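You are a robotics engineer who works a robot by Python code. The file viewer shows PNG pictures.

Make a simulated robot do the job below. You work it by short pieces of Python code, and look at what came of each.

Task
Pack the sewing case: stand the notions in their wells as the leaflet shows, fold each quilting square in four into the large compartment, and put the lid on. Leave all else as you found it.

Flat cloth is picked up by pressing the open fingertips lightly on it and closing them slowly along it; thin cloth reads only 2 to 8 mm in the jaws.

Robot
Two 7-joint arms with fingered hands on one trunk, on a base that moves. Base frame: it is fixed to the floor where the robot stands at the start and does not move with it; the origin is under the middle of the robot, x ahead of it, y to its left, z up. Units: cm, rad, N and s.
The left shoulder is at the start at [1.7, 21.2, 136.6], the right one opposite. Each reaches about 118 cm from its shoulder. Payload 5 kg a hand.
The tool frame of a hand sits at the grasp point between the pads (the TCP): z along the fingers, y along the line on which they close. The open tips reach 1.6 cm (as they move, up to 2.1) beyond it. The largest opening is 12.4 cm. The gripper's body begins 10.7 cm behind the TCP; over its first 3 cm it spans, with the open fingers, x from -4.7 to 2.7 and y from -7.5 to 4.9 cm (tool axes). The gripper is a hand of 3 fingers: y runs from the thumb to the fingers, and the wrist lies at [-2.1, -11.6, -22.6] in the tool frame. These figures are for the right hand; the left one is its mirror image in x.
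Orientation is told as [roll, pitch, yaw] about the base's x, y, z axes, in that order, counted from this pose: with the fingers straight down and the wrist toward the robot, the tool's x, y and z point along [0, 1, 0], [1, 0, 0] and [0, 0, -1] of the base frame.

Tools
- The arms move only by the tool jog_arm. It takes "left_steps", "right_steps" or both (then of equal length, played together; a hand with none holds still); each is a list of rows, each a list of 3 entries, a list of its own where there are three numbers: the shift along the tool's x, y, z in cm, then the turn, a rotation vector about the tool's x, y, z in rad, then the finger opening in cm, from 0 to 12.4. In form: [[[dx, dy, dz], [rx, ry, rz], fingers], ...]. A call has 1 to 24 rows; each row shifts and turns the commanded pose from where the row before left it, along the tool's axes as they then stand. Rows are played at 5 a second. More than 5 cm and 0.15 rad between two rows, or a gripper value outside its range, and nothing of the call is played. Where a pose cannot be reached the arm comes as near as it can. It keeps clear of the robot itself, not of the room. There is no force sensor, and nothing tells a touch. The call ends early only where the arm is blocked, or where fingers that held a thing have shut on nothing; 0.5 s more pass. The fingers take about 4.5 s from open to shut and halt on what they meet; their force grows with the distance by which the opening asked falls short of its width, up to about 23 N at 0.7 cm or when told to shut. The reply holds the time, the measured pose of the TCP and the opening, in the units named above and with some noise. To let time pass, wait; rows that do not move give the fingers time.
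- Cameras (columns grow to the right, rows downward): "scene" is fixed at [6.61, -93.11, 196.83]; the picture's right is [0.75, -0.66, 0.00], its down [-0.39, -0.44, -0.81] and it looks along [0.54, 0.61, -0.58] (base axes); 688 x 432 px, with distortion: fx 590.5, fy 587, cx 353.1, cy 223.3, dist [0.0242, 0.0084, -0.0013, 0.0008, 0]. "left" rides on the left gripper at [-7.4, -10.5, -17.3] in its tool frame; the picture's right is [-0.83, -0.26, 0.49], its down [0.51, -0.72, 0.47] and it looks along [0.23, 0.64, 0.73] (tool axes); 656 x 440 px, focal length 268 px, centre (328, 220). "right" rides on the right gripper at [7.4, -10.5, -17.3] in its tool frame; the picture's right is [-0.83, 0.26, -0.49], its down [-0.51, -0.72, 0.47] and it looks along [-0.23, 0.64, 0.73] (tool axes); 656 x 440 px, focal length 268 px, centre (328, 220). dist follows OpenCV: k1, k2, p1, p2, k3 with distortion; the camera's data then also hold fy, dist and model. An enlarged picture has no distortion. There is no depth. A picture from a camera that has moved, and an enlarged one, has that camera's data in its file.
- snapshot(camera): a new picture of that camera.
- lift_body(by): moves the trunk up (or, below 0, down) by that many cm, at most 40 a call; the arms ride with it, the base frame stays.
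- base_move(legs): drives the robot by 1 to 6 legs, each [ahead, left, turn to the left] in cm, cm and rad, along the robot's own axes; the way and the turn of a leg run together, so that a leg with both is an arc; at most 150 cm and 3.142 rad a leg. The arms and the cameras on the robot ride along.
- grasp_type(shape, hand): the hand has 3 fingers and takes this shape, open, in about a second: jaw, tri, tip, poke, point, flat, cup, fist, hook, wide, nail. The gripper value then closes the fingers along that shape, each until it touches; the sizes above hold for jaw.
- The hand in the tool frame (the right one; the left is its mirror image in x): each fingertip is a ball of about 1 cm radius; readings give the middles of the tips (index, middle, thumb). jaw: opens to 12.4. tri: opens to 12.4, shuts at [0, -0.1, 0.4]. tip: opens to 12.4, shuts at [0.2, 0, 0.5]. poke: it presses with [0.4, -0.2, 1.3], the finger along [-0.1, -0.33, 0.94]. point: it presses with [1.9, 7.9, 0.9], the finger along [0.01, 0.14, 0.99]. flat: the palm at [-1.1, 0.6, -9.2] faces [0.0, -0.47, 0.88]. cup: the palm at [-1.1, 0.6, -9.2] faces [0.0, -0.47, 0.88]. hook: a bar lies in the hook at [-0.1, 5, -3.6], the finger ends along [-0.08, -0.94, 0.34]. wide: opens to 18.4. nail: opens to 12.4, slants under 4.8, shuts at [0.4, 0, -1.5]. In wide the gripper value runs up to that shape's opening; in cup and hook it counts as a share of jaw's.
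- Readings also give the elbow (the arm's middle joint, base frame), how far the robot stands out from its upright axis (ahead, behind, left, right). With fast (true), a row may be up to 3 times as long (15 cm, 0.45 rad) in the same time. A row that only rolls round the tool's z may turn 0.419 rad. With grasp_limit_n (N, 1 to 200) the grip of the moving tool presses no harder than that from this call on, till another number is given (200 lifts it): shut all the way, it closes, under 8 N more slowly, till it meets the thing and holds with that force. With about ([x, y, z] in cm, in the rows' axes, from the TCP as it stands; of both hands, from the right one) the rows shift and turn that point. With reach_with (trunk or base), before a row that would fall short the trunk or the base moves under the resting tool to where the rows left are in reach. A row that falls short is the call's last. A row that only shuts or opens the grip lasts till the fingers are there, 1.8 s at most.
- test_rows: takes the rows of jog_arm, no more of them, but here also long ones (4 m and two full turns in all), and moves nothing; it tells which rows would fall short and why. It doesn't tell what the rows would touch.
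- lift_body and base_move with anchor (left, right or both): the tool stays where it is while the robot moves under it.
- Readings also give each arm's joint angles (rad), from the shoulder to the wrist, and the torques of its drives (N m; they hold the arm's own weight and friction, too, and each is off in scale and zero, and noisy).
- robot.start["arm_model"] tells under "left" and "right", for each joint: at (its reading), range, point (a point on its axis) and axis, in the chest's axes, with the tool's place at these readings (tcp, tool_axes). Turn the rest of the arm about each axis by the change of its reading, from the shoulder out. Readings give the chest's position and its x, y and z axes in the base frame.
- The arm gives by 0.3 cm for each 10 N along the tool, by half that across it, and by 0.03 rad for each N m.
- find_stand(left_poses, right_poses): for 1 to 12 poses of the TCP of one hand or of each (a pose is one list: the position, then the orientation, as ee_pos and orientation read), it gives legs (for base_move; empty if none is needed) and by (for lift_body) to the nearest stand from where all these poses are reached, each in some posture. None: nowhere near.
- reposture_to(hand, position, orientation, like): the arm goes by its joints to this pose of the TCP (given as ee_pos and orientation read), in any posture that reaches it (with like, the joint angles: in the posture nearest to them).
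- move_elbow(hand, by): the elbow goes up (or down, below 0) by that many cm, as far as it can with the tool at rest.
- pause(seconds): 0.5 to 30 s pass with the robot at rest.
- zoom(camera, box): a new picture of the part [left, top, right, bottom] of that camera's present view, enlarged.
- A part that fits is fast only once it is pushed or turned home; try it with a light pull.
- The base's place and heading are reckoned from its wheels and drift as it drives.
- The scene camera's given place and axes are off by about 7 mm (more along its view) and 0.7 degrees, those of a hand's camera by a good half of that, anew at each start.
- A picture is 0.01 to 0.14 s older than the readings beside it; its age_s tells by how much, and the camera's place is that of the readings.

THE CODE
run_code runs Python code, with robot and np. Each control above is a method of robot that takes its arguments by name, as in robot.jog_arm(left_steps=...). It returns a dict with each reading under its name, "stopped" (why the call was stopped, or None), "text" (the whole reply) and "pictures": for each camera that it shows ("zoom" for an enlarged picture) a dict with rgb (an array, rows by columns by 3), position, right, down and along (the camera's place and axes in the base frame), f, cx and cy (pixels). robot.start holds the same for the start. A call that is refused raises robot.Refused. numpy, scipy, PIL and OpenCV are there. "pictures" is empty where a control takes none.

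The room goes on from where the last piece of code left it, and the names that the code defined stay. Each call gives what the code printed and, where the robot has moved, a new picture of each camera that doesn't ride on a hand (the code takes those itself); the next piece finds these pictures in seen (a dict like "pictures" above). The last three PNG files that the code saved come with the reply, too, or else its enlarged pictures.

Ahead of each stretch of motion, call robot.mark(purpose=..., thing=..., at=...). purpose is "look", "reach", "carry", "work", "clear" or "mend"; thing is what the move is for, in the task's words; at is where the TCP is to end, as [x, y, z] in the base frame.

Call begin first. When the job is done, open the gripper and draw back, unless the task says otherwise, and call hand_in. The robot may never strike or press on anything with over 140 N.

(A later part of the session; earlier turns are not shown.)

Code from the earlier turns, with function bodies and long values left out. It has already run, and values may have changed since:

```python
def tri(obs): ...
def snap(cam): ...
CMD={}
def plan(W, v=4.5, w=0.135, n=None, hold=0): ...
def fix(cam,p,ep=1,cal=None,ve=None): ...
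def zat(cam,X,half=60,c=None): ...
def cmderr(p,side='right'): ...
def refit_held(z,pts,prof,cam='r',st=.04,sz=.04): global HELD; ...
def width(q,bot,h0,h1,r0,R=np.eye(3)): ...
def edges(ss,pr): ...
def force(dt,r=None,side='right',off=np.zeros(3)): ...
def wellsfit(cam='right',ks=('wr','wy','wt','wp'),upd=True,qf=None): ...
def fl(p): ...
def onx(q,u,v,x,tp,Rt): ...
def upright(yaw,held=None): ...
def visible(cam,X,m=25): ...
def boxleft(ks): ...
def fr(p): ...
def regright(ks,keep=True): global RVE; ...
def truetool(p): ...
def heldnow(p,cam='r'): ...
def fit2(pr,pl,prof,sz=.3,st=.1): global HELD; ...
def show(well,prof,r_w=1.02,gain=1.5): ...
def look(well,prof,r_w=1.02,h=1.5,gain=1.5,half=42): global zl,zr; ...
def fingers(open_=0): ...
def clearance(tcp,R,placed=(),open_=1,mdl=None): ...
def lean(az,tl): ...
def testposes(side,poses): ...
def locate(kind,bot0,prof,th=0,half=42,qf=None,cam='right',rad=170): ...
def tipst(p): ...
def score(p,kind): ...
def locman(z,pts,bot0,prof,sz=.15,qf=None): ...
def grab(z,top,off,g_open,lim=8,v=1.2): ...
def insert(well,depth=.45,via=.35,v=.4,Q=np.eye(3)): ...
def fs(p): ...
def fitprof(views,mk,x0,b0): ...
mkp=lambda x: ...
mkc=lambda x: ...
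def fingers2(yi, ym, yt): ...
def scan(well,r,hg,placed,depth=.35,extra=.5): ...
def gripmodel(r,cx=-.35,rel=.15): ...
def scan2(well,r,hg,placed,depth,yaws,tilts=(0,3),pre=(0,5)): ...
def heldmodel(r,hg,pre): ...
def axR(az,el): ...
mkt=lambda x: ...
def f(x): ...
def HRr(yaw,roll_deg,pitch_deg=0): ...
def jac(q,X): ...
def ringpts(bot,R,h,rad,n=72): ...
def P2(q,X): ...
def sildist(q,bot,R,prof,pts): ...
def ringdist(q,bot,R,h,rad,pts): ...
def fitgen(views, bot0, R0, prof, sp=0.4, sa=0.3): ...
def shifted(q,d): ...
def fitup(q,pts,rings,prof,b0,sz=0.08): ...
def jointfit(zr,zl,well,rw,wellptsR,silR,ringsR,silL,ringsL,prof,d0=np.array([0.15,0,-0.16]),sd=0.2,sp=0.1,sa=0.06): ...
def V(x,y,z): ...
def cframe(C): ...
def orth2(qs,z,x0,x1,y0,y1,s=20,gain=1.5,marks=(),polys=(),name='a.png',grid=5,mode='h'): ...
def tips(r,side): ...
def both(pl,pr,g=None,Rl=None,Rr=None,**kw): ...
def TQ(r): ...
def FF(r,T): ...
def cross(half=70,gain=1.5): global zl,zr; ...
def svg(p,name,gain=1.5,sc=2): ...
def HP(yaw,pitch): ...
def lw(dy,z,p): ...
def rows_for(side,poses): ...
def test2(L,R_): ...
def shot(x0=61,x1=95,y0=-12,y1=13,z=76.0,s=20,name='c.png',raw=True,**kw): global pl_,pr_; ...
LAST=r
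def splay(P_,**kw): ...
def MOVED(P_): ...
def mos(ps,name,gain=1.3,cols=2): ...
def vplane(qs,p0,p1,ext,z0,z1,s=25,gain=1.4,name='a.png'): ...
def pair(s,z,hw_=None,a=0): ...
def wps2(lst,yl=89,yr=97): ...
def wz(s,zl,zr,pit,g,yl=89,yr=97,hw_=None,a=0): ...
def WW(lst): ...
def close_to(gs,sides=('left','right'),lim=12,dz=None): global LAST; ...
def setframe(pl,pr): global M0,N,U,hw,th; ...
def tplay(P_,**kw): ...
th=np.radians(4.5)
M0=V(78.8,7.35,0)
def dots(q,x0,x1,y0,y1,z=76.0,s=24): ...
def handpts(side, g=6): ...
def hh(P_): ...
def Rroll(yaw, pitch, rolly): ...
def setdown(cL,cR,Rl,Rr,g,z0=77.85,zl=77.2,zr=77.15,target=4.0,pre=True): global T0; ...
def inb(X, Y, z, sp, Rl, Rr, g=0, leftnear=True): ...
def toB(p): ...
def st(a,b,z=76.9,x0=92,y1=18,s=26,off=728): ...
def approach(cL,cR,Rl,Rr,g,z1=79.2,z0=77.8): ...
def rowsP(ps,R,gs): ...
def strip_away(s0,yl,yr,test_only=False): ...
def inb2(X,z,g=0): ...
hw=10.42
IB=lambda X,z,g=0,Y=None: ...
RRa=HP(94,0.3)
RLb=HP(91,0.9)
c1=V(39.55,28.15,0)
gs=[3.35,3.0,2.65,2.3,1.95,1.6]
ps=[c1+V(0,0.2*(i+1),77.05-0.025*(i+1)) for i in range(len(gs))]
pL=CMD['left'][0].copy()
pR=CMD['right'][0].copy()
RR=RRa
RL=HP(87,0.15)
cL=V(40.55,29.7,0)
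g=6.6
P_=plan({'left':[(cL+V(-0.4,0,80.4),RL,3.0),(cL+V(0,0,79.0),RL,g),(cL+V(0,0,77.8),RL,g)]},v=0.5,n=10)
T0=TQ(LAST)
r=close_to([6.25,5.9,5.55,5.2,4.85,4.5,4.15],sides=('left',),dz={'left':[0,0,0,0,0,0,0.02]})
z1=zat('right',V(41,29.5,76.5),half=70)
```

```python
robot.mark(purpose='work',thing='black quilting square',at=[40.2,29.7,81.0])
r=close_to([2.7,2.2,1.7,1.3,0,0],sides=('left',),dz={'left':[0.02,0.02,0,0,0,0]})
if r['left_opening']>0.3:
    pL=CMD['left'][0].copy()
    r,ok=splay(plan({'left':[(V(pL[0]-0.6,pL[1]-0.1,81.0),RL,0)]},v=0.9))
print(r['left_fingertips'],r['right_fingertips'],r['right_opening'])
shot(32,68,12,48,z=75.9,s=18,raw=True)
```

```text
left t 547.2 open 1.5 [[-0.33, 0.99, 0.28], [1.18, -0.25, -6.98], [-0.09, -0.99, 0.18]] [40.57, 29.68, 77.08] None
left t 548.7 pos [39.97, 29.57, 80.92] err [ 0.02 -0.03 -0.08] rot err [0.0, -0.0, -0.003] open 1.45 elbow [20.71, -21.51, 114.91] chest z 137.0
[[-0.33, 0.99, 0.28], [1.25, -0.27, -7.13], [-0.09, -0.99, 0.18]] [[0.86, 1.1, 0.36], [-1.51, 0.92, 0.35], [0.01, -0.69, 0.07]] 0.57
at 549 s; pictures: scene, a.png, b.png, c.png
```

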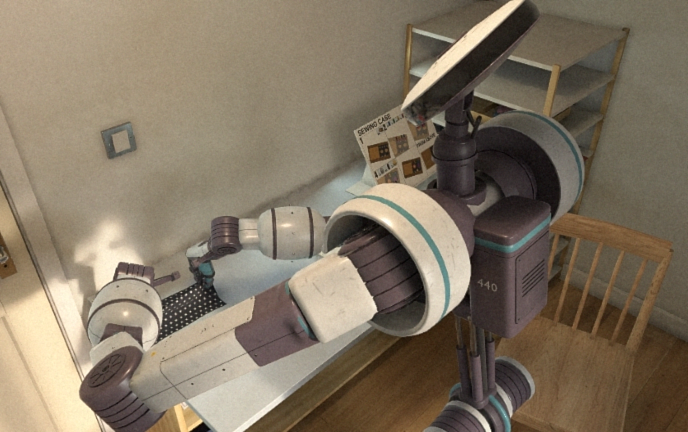

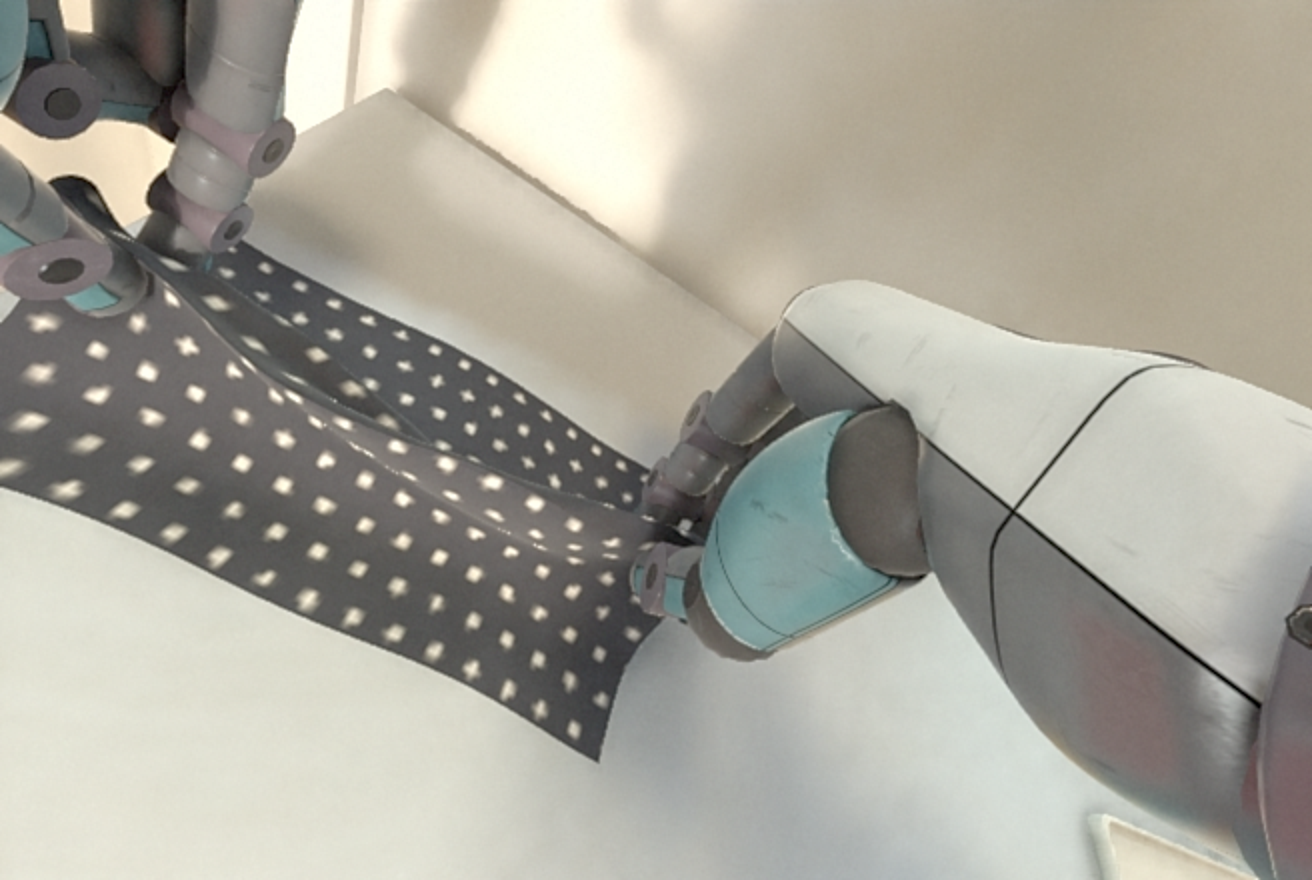

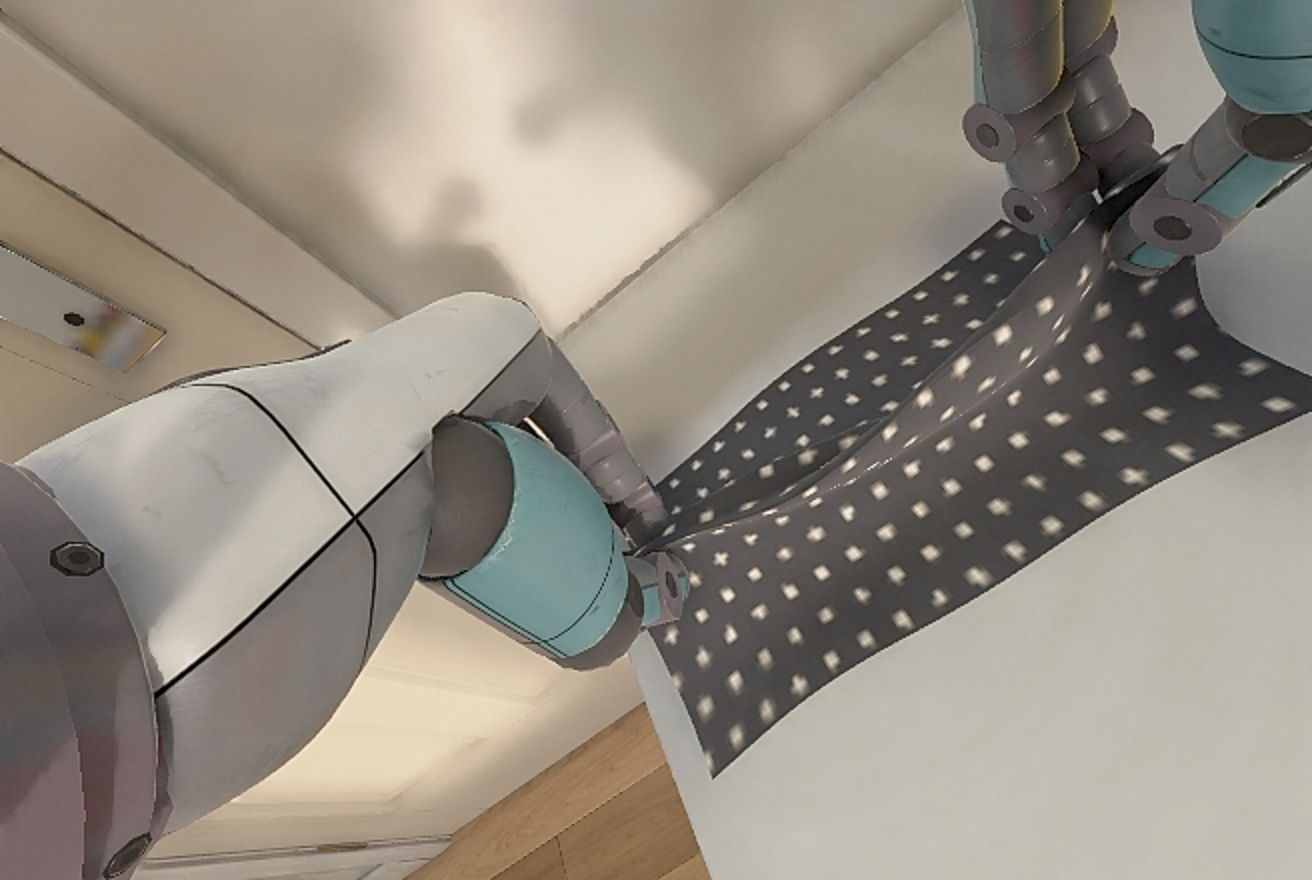

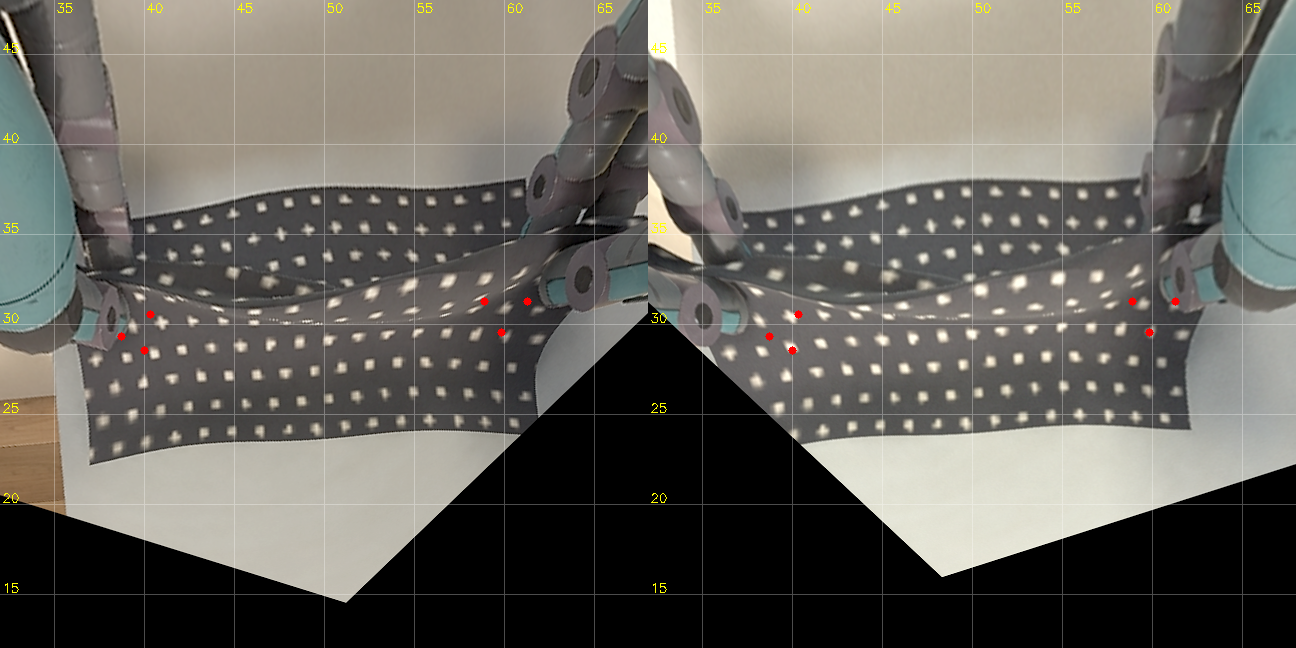

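```python
pL=CMD['left'][0].copy(); pR=CMD['right'][0].copy()
setframe(pL,pR); print(M0,hw,np.degrees(th))
hw=10.15; A1=wz(0,85.4,85.7,0,0,88,95,a=0.5)
hw=10.3; A2=wz(0,90.0,90.3,0,0,89,96,a=5)
thS=np.radians(6.0); cS=V(79,31.5,0); uS=V(np.cos(thS),np.sin(thS),0)
setframe(cS-uS*10.3,cS+uS*10.3)
A3=wz(0.5,90.2,90.5,2,0,89,96,a=-8); A4=wz(0,88.6,88.9,4,0,89,96)
P_=plan(WW([A1,A2,A3,A4]),v=[1.6,2.4,3.4,2.6]); print(len(P_['left'][0]),hh(P_))
robot.mark(purpose='work',thing='black quilting square',at=[round(float(x),1) for x in A4[1][0]])
r,ok=tplay(P_)
pr_=snap('right'); pl_=snap('left'); svg(pr_,'a.png'); svg(pl_,'b.png')
zs=zat('scene',V(79,31,82),half=35); svg(zs,'c.png',1.5)
```

```text
[49.92 29.88  0.  ] 9.978766049444152 1.5811363233011344
15 [0.5, 0.7, 0.8, 0.9, 1.0, 1.1, 1.1, 1.1, 1.2, 1.2, 1.2, 1.3, 1.3, 1.3, 1.3]
left t 552.5 pos [68.7, 30.44, 88.56] err [-0.06  0.02 -0.04] rot err [0.0, -0.002, -0.003] open 1.45 elbow [32.91, -11.7, 111.1] chest z 137.0
right t 552.5 pos [89.22, 32.69, 89.02] err [-0.02  0.11  0.12] rot err [0.0, -0.002, 0.0] open 0.57 elbow [123.41, -11.9, 107.3] chest z 137.0
at 554 s; pictures: scene, a.png, b.png, c.png
```

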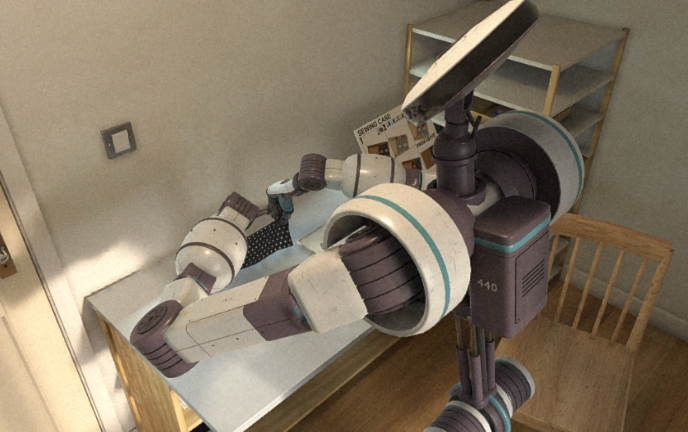

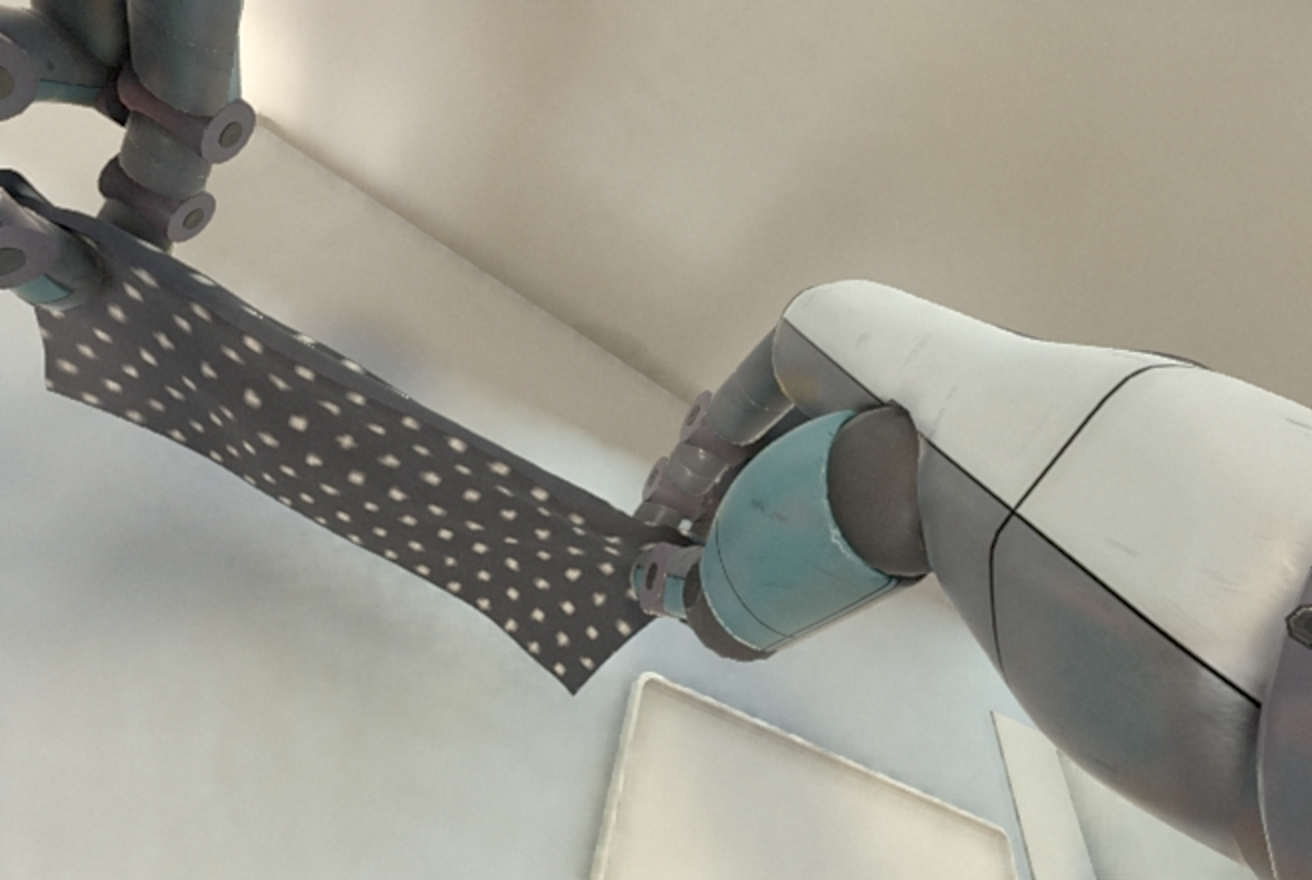

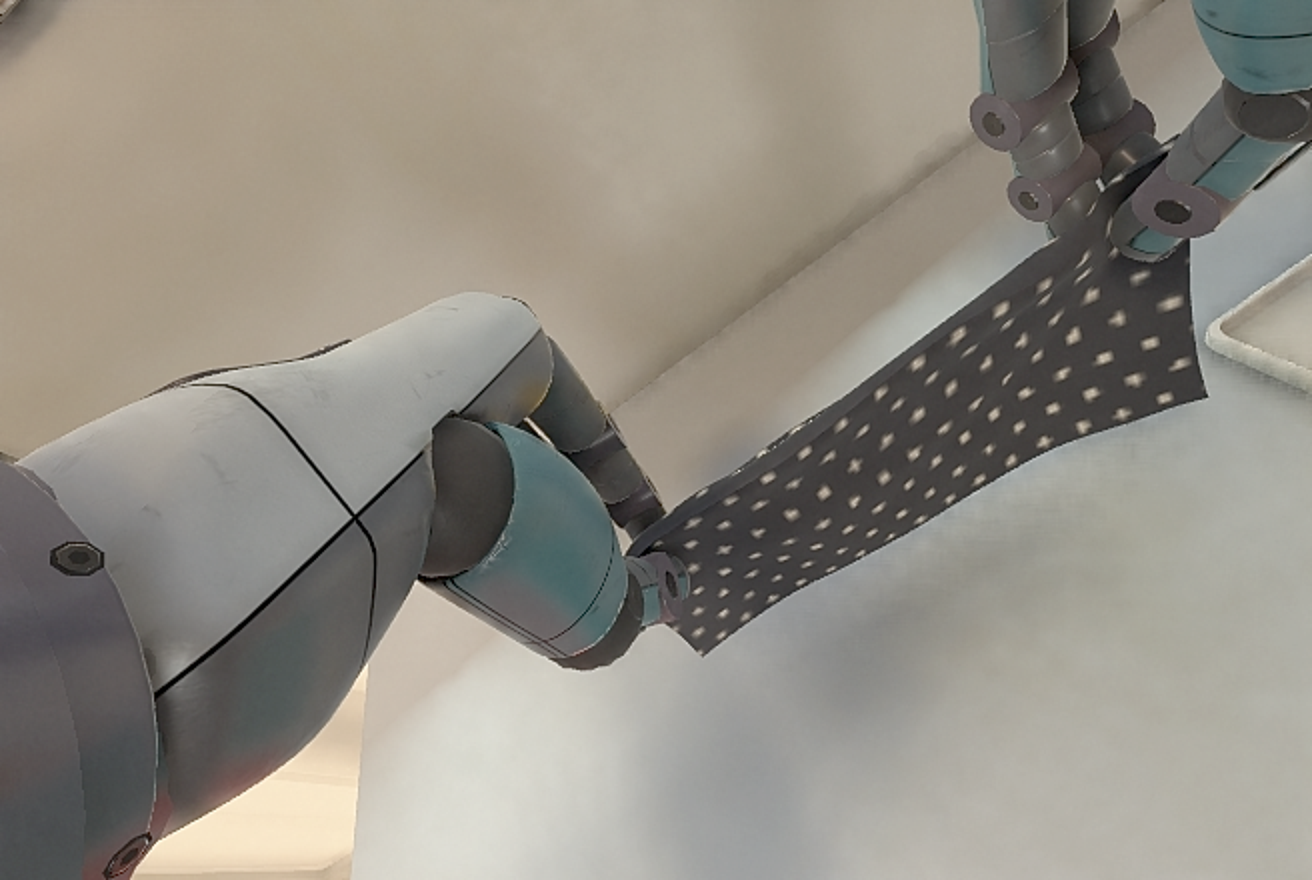

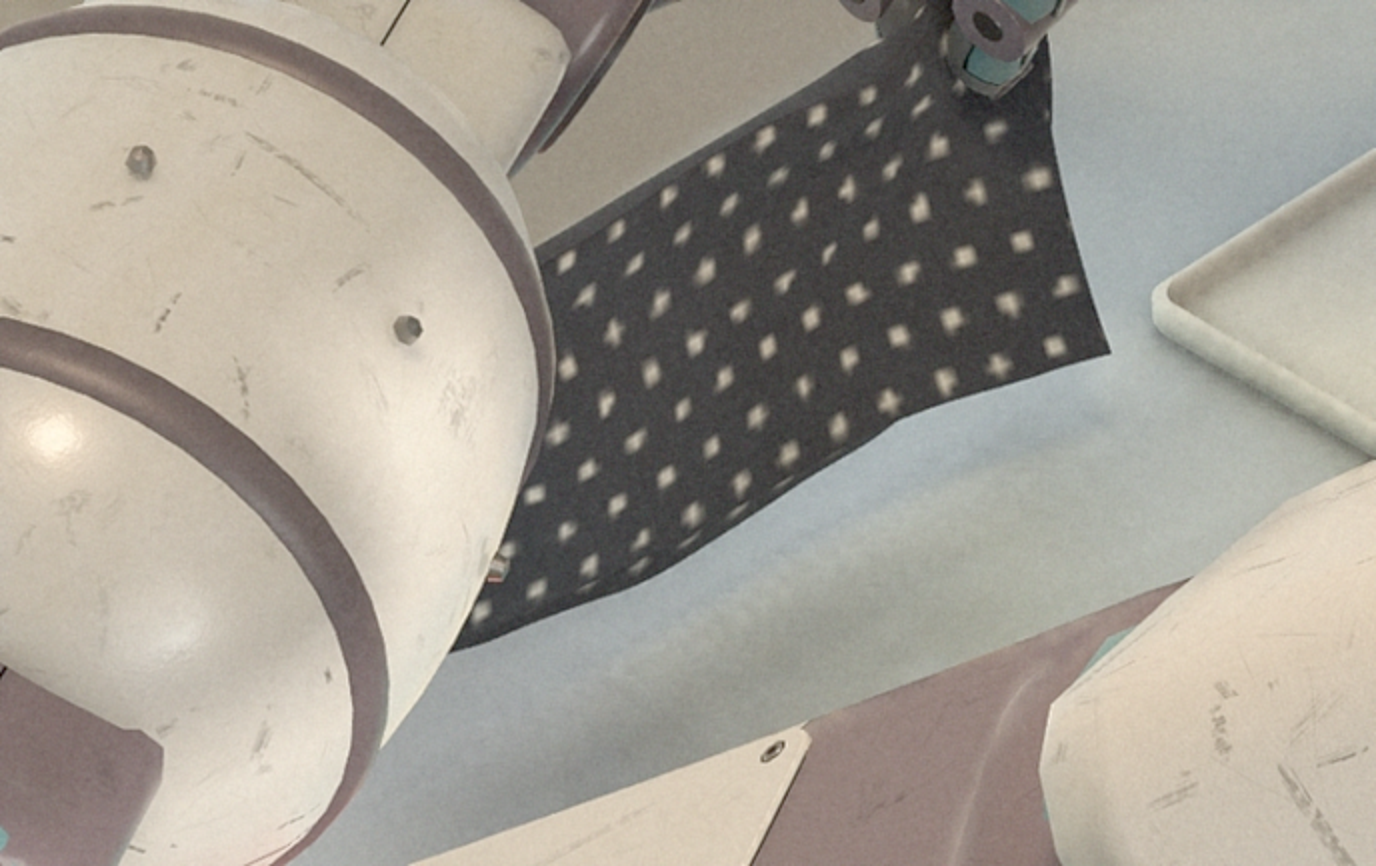

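```python
ql,qr=fix('l',pl_),fix('r',pr_)
print('R corner',tri([(qr,574/2,694/2),(ql,1207/2,397/2)]))
print('L corner',tri([(qr,47/2,391/2),(ql,704/2,657/2)]))
print('R kink',tri([(qr,485/2,612/2),(ql,1048/2,448/2)]))
```

```text
R corner (array([91.33, 30.17, 78.28]), [0.34, 0.34])
L corner (array([65.77, 29.53, 79.32]), [0.29, 0.29])
R kink (array([85.4 , 31.54, 78.  ]), [0.29, 0.29])
at 554 s; pictures: none, as the robot has not moved
```

```python
W2=WW([wz(-0.3,86.5,86.8,7,0,89,96),wz(-3.4,84.1,84.4,10,0,89,96),wz(-9.0,79.5,79.6,15,0,89,96),wz(-11.0,78.4,78.4,15,0,89,96)])
robot.mark(purpose='work',thing='black quilting square',at=[round(float(x),1) for x in W2['right'][-1][0]])
P_=plan(W2,v=[1.2,1.6,2.0,1.2]); print(len(P_['left'][0]),hh(P_))
r,ok=tplay(P_)
shot(61,97,10,40,z=76.0,s=18)
```

```text
11 [1.4, 1.4, 1.5, 1.5, 1.5, 1.6, 1.6, 1.7, 1.7, 1.7, 1.7]
left t 557.1 pos [69.9, 19.44, 78.38] err [-0.01 -0.04 -0.02] rot err [-0.006, -0.002, -0.004] open 1.45 elbow [30.59, -21.3, 103.8] chest z 137.0
right t 557.1 pos [90.3, 21.69, 78.48] err [-0.09  0.05  0.08] rot err [0.003, 0.003, -0.001] open 0.57 elbow [127.5, -23.91, 102.09] chest z 137.0
at 557 s; pictures: scene, a.png, b.png, c.png
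```

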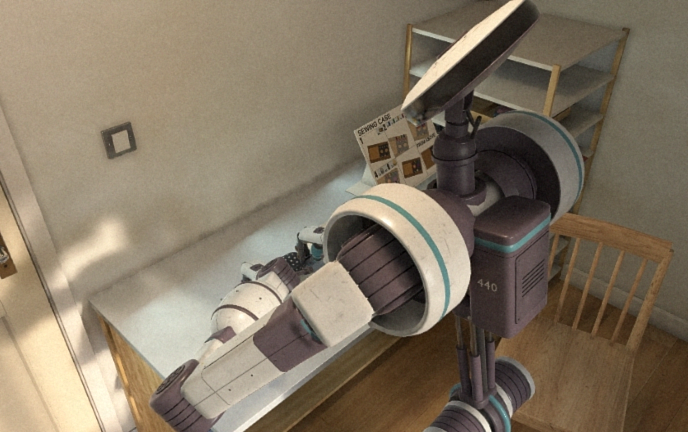

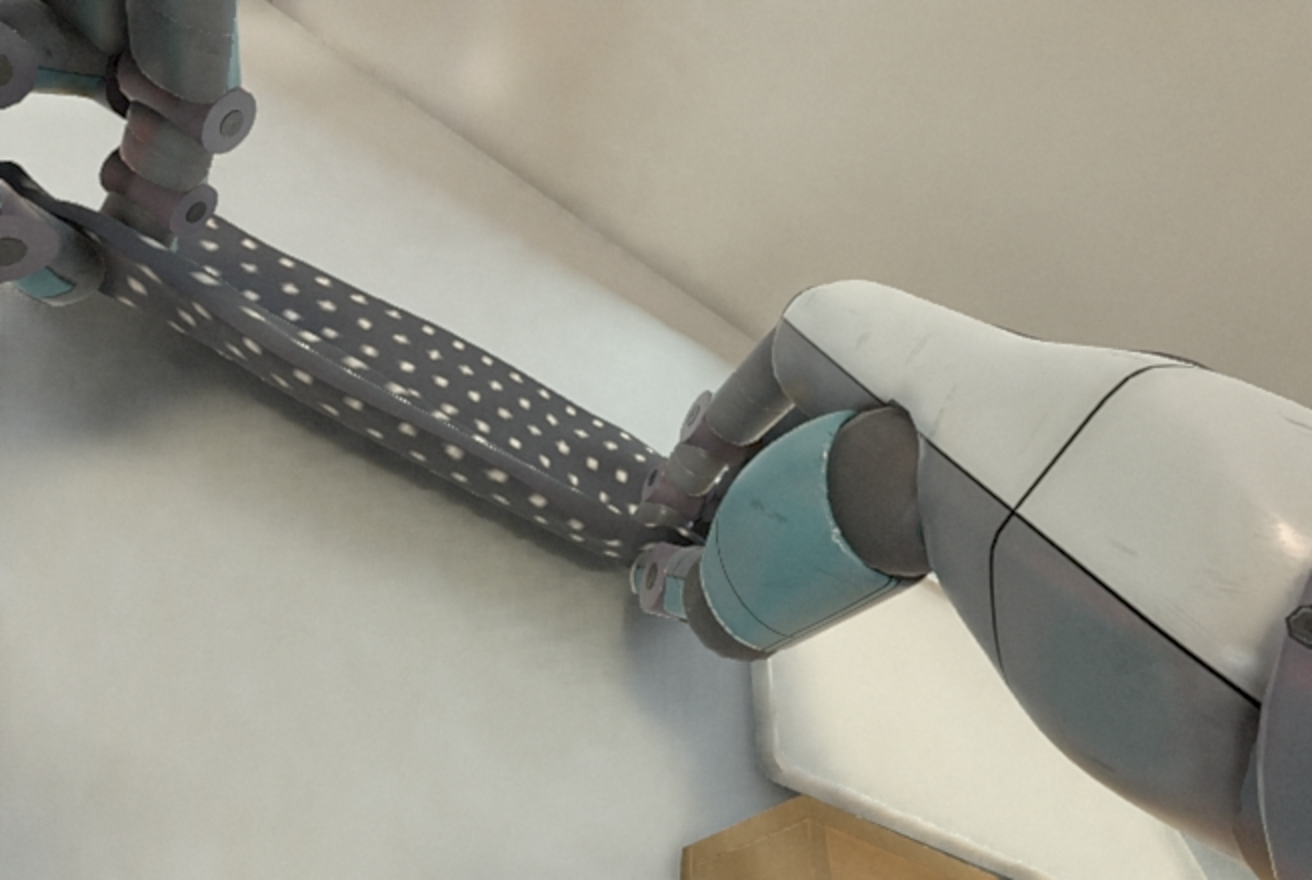

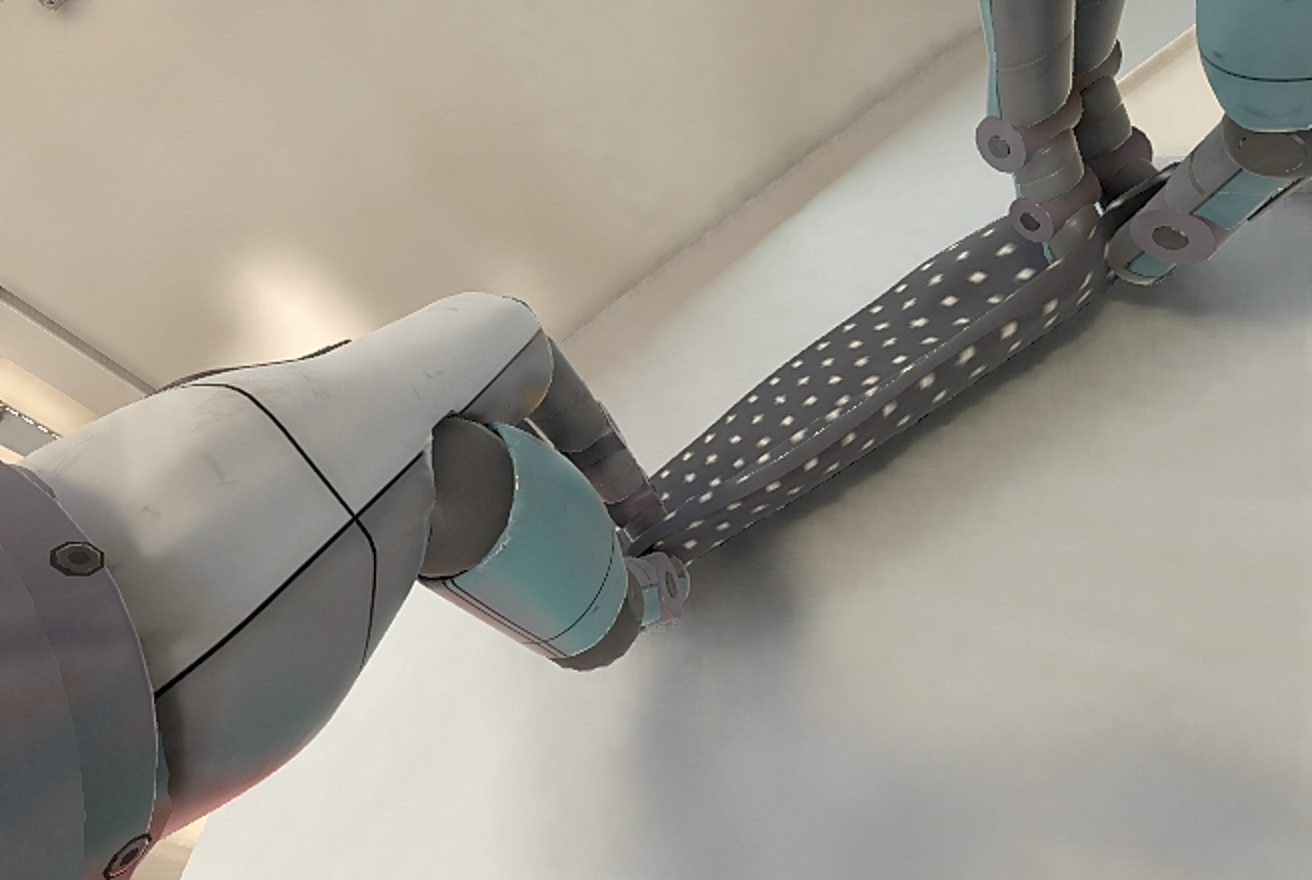

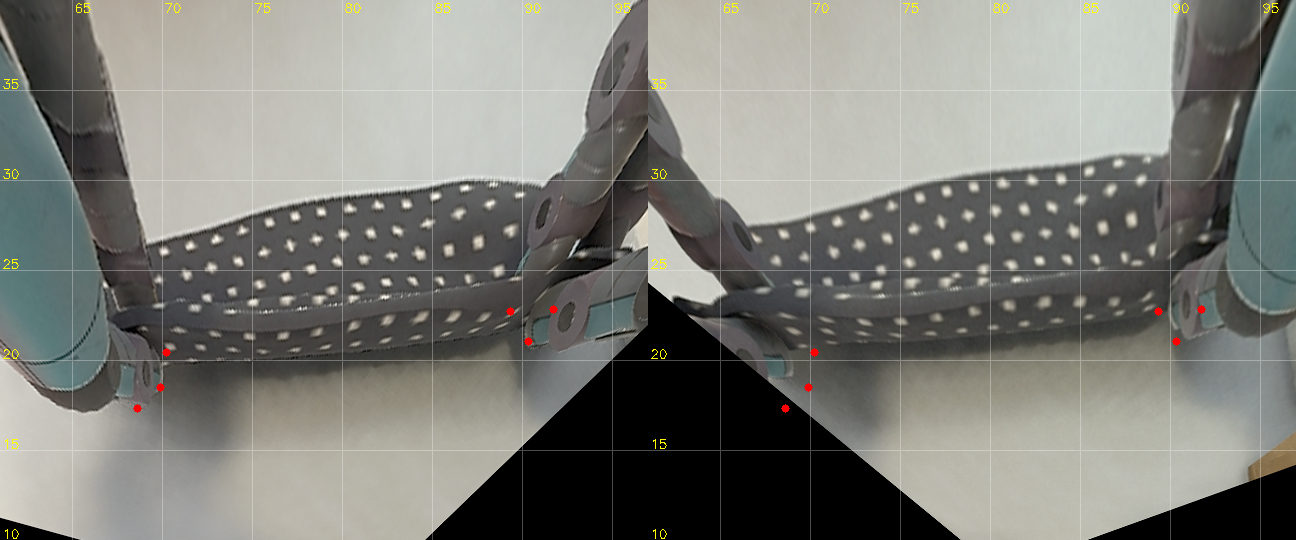

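```python
robot.mark(purpose='clear',thing='black quilting square',at=[90.8,18,81.5])
W3=WW([wz(-11.4,78.2,78.2,15,1.7,89,96),wz(-12.3,78.0,78.0,13,2.6,89,96),wz(-14.8,78.1,78.1,10,2.6,89,96),wz(-14.8,82,82,4,3.0,85,100)])
P_=plan(W3,v=[0.4,0.45,0.9,1.6]); print(len(P_['left'][0]),hh(P_))
r,ok=tplay(P_)
shot(61,97,10,40,z=76.2,s=18)
```

```text
10 [1.7, 1.7, 1.6, 1.6, 1.6, 1.6, 1.6, 2.2, 2.8, 3.0]
left t 559.7 pos [70.27, 15.66, 82.0] err [-0.03 -0.04  0.  ] rot err [0.001, 0.004, -0.001] open 3.1 elbow [28.91, -19.49, 106.61] chest z 136.97
right t 559.7 pos [90.74, 17.89, 82.13] err [-0.05  0.03  0.13] rot err [0.003, 0.003, -0.0] open 2.83 elbow [130.2, -21.81, 105.69] chest z 136.97
at 560 s; pictures: scene, a.png, b.png, c.png
```

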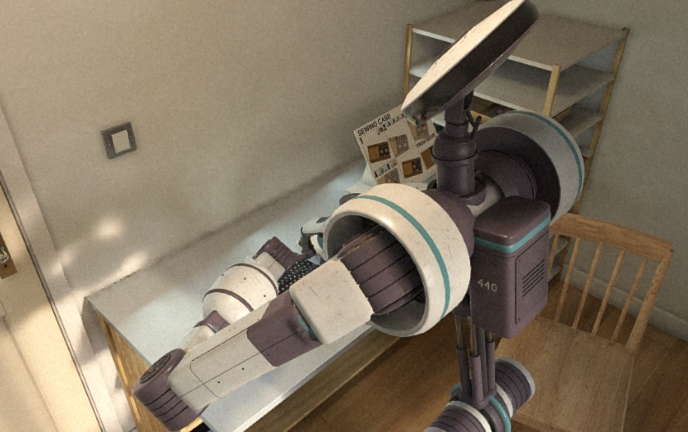

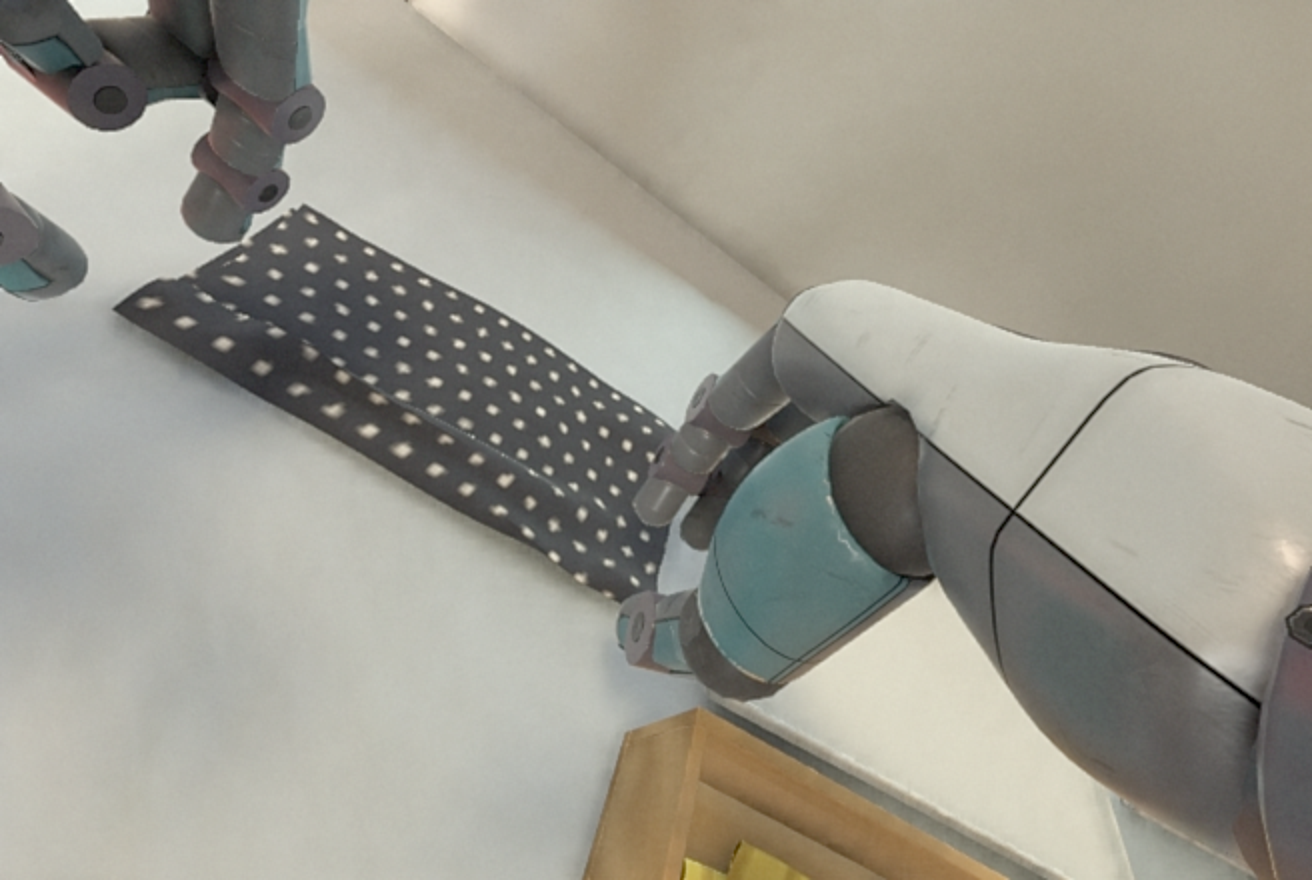

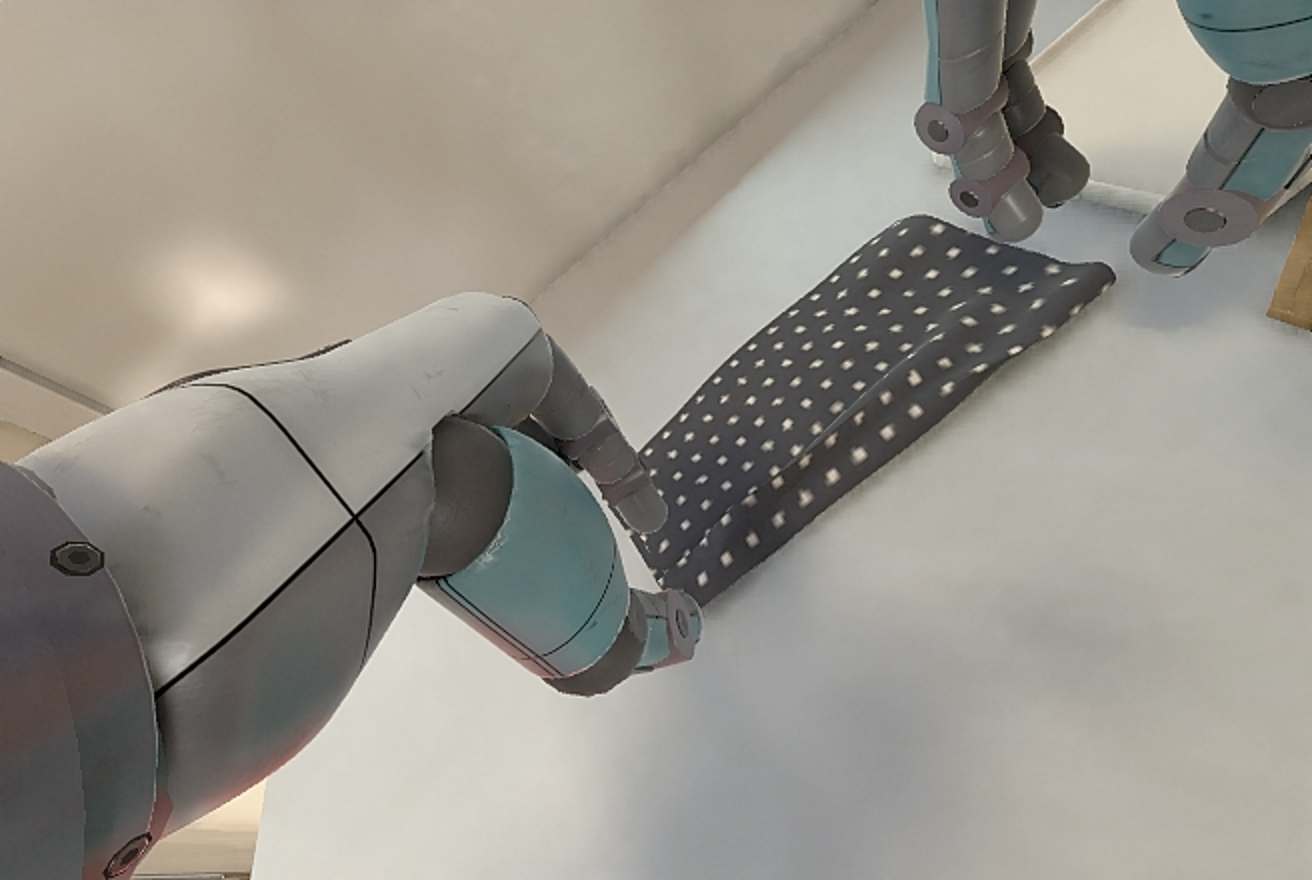

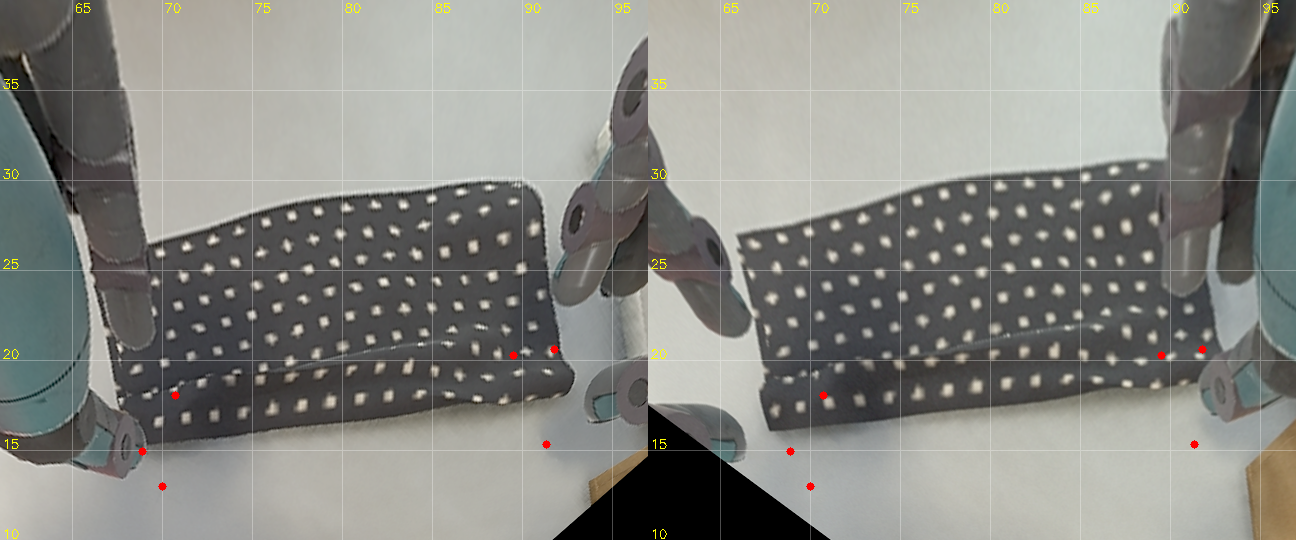

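```python
z1=zat('left',V(90,28.5,76.2),half=38); z2=zat('right',V(67,25,76.2),half=40); zs=zat('scene',V(85,26,76),half=30)
svg(z1,'a.png',1.7); svg(z2,'b.png',1.7); svg(zs,'c.png',1.7)
```

```text
at 560 s; pictures: a.png, b.png, c.png
```

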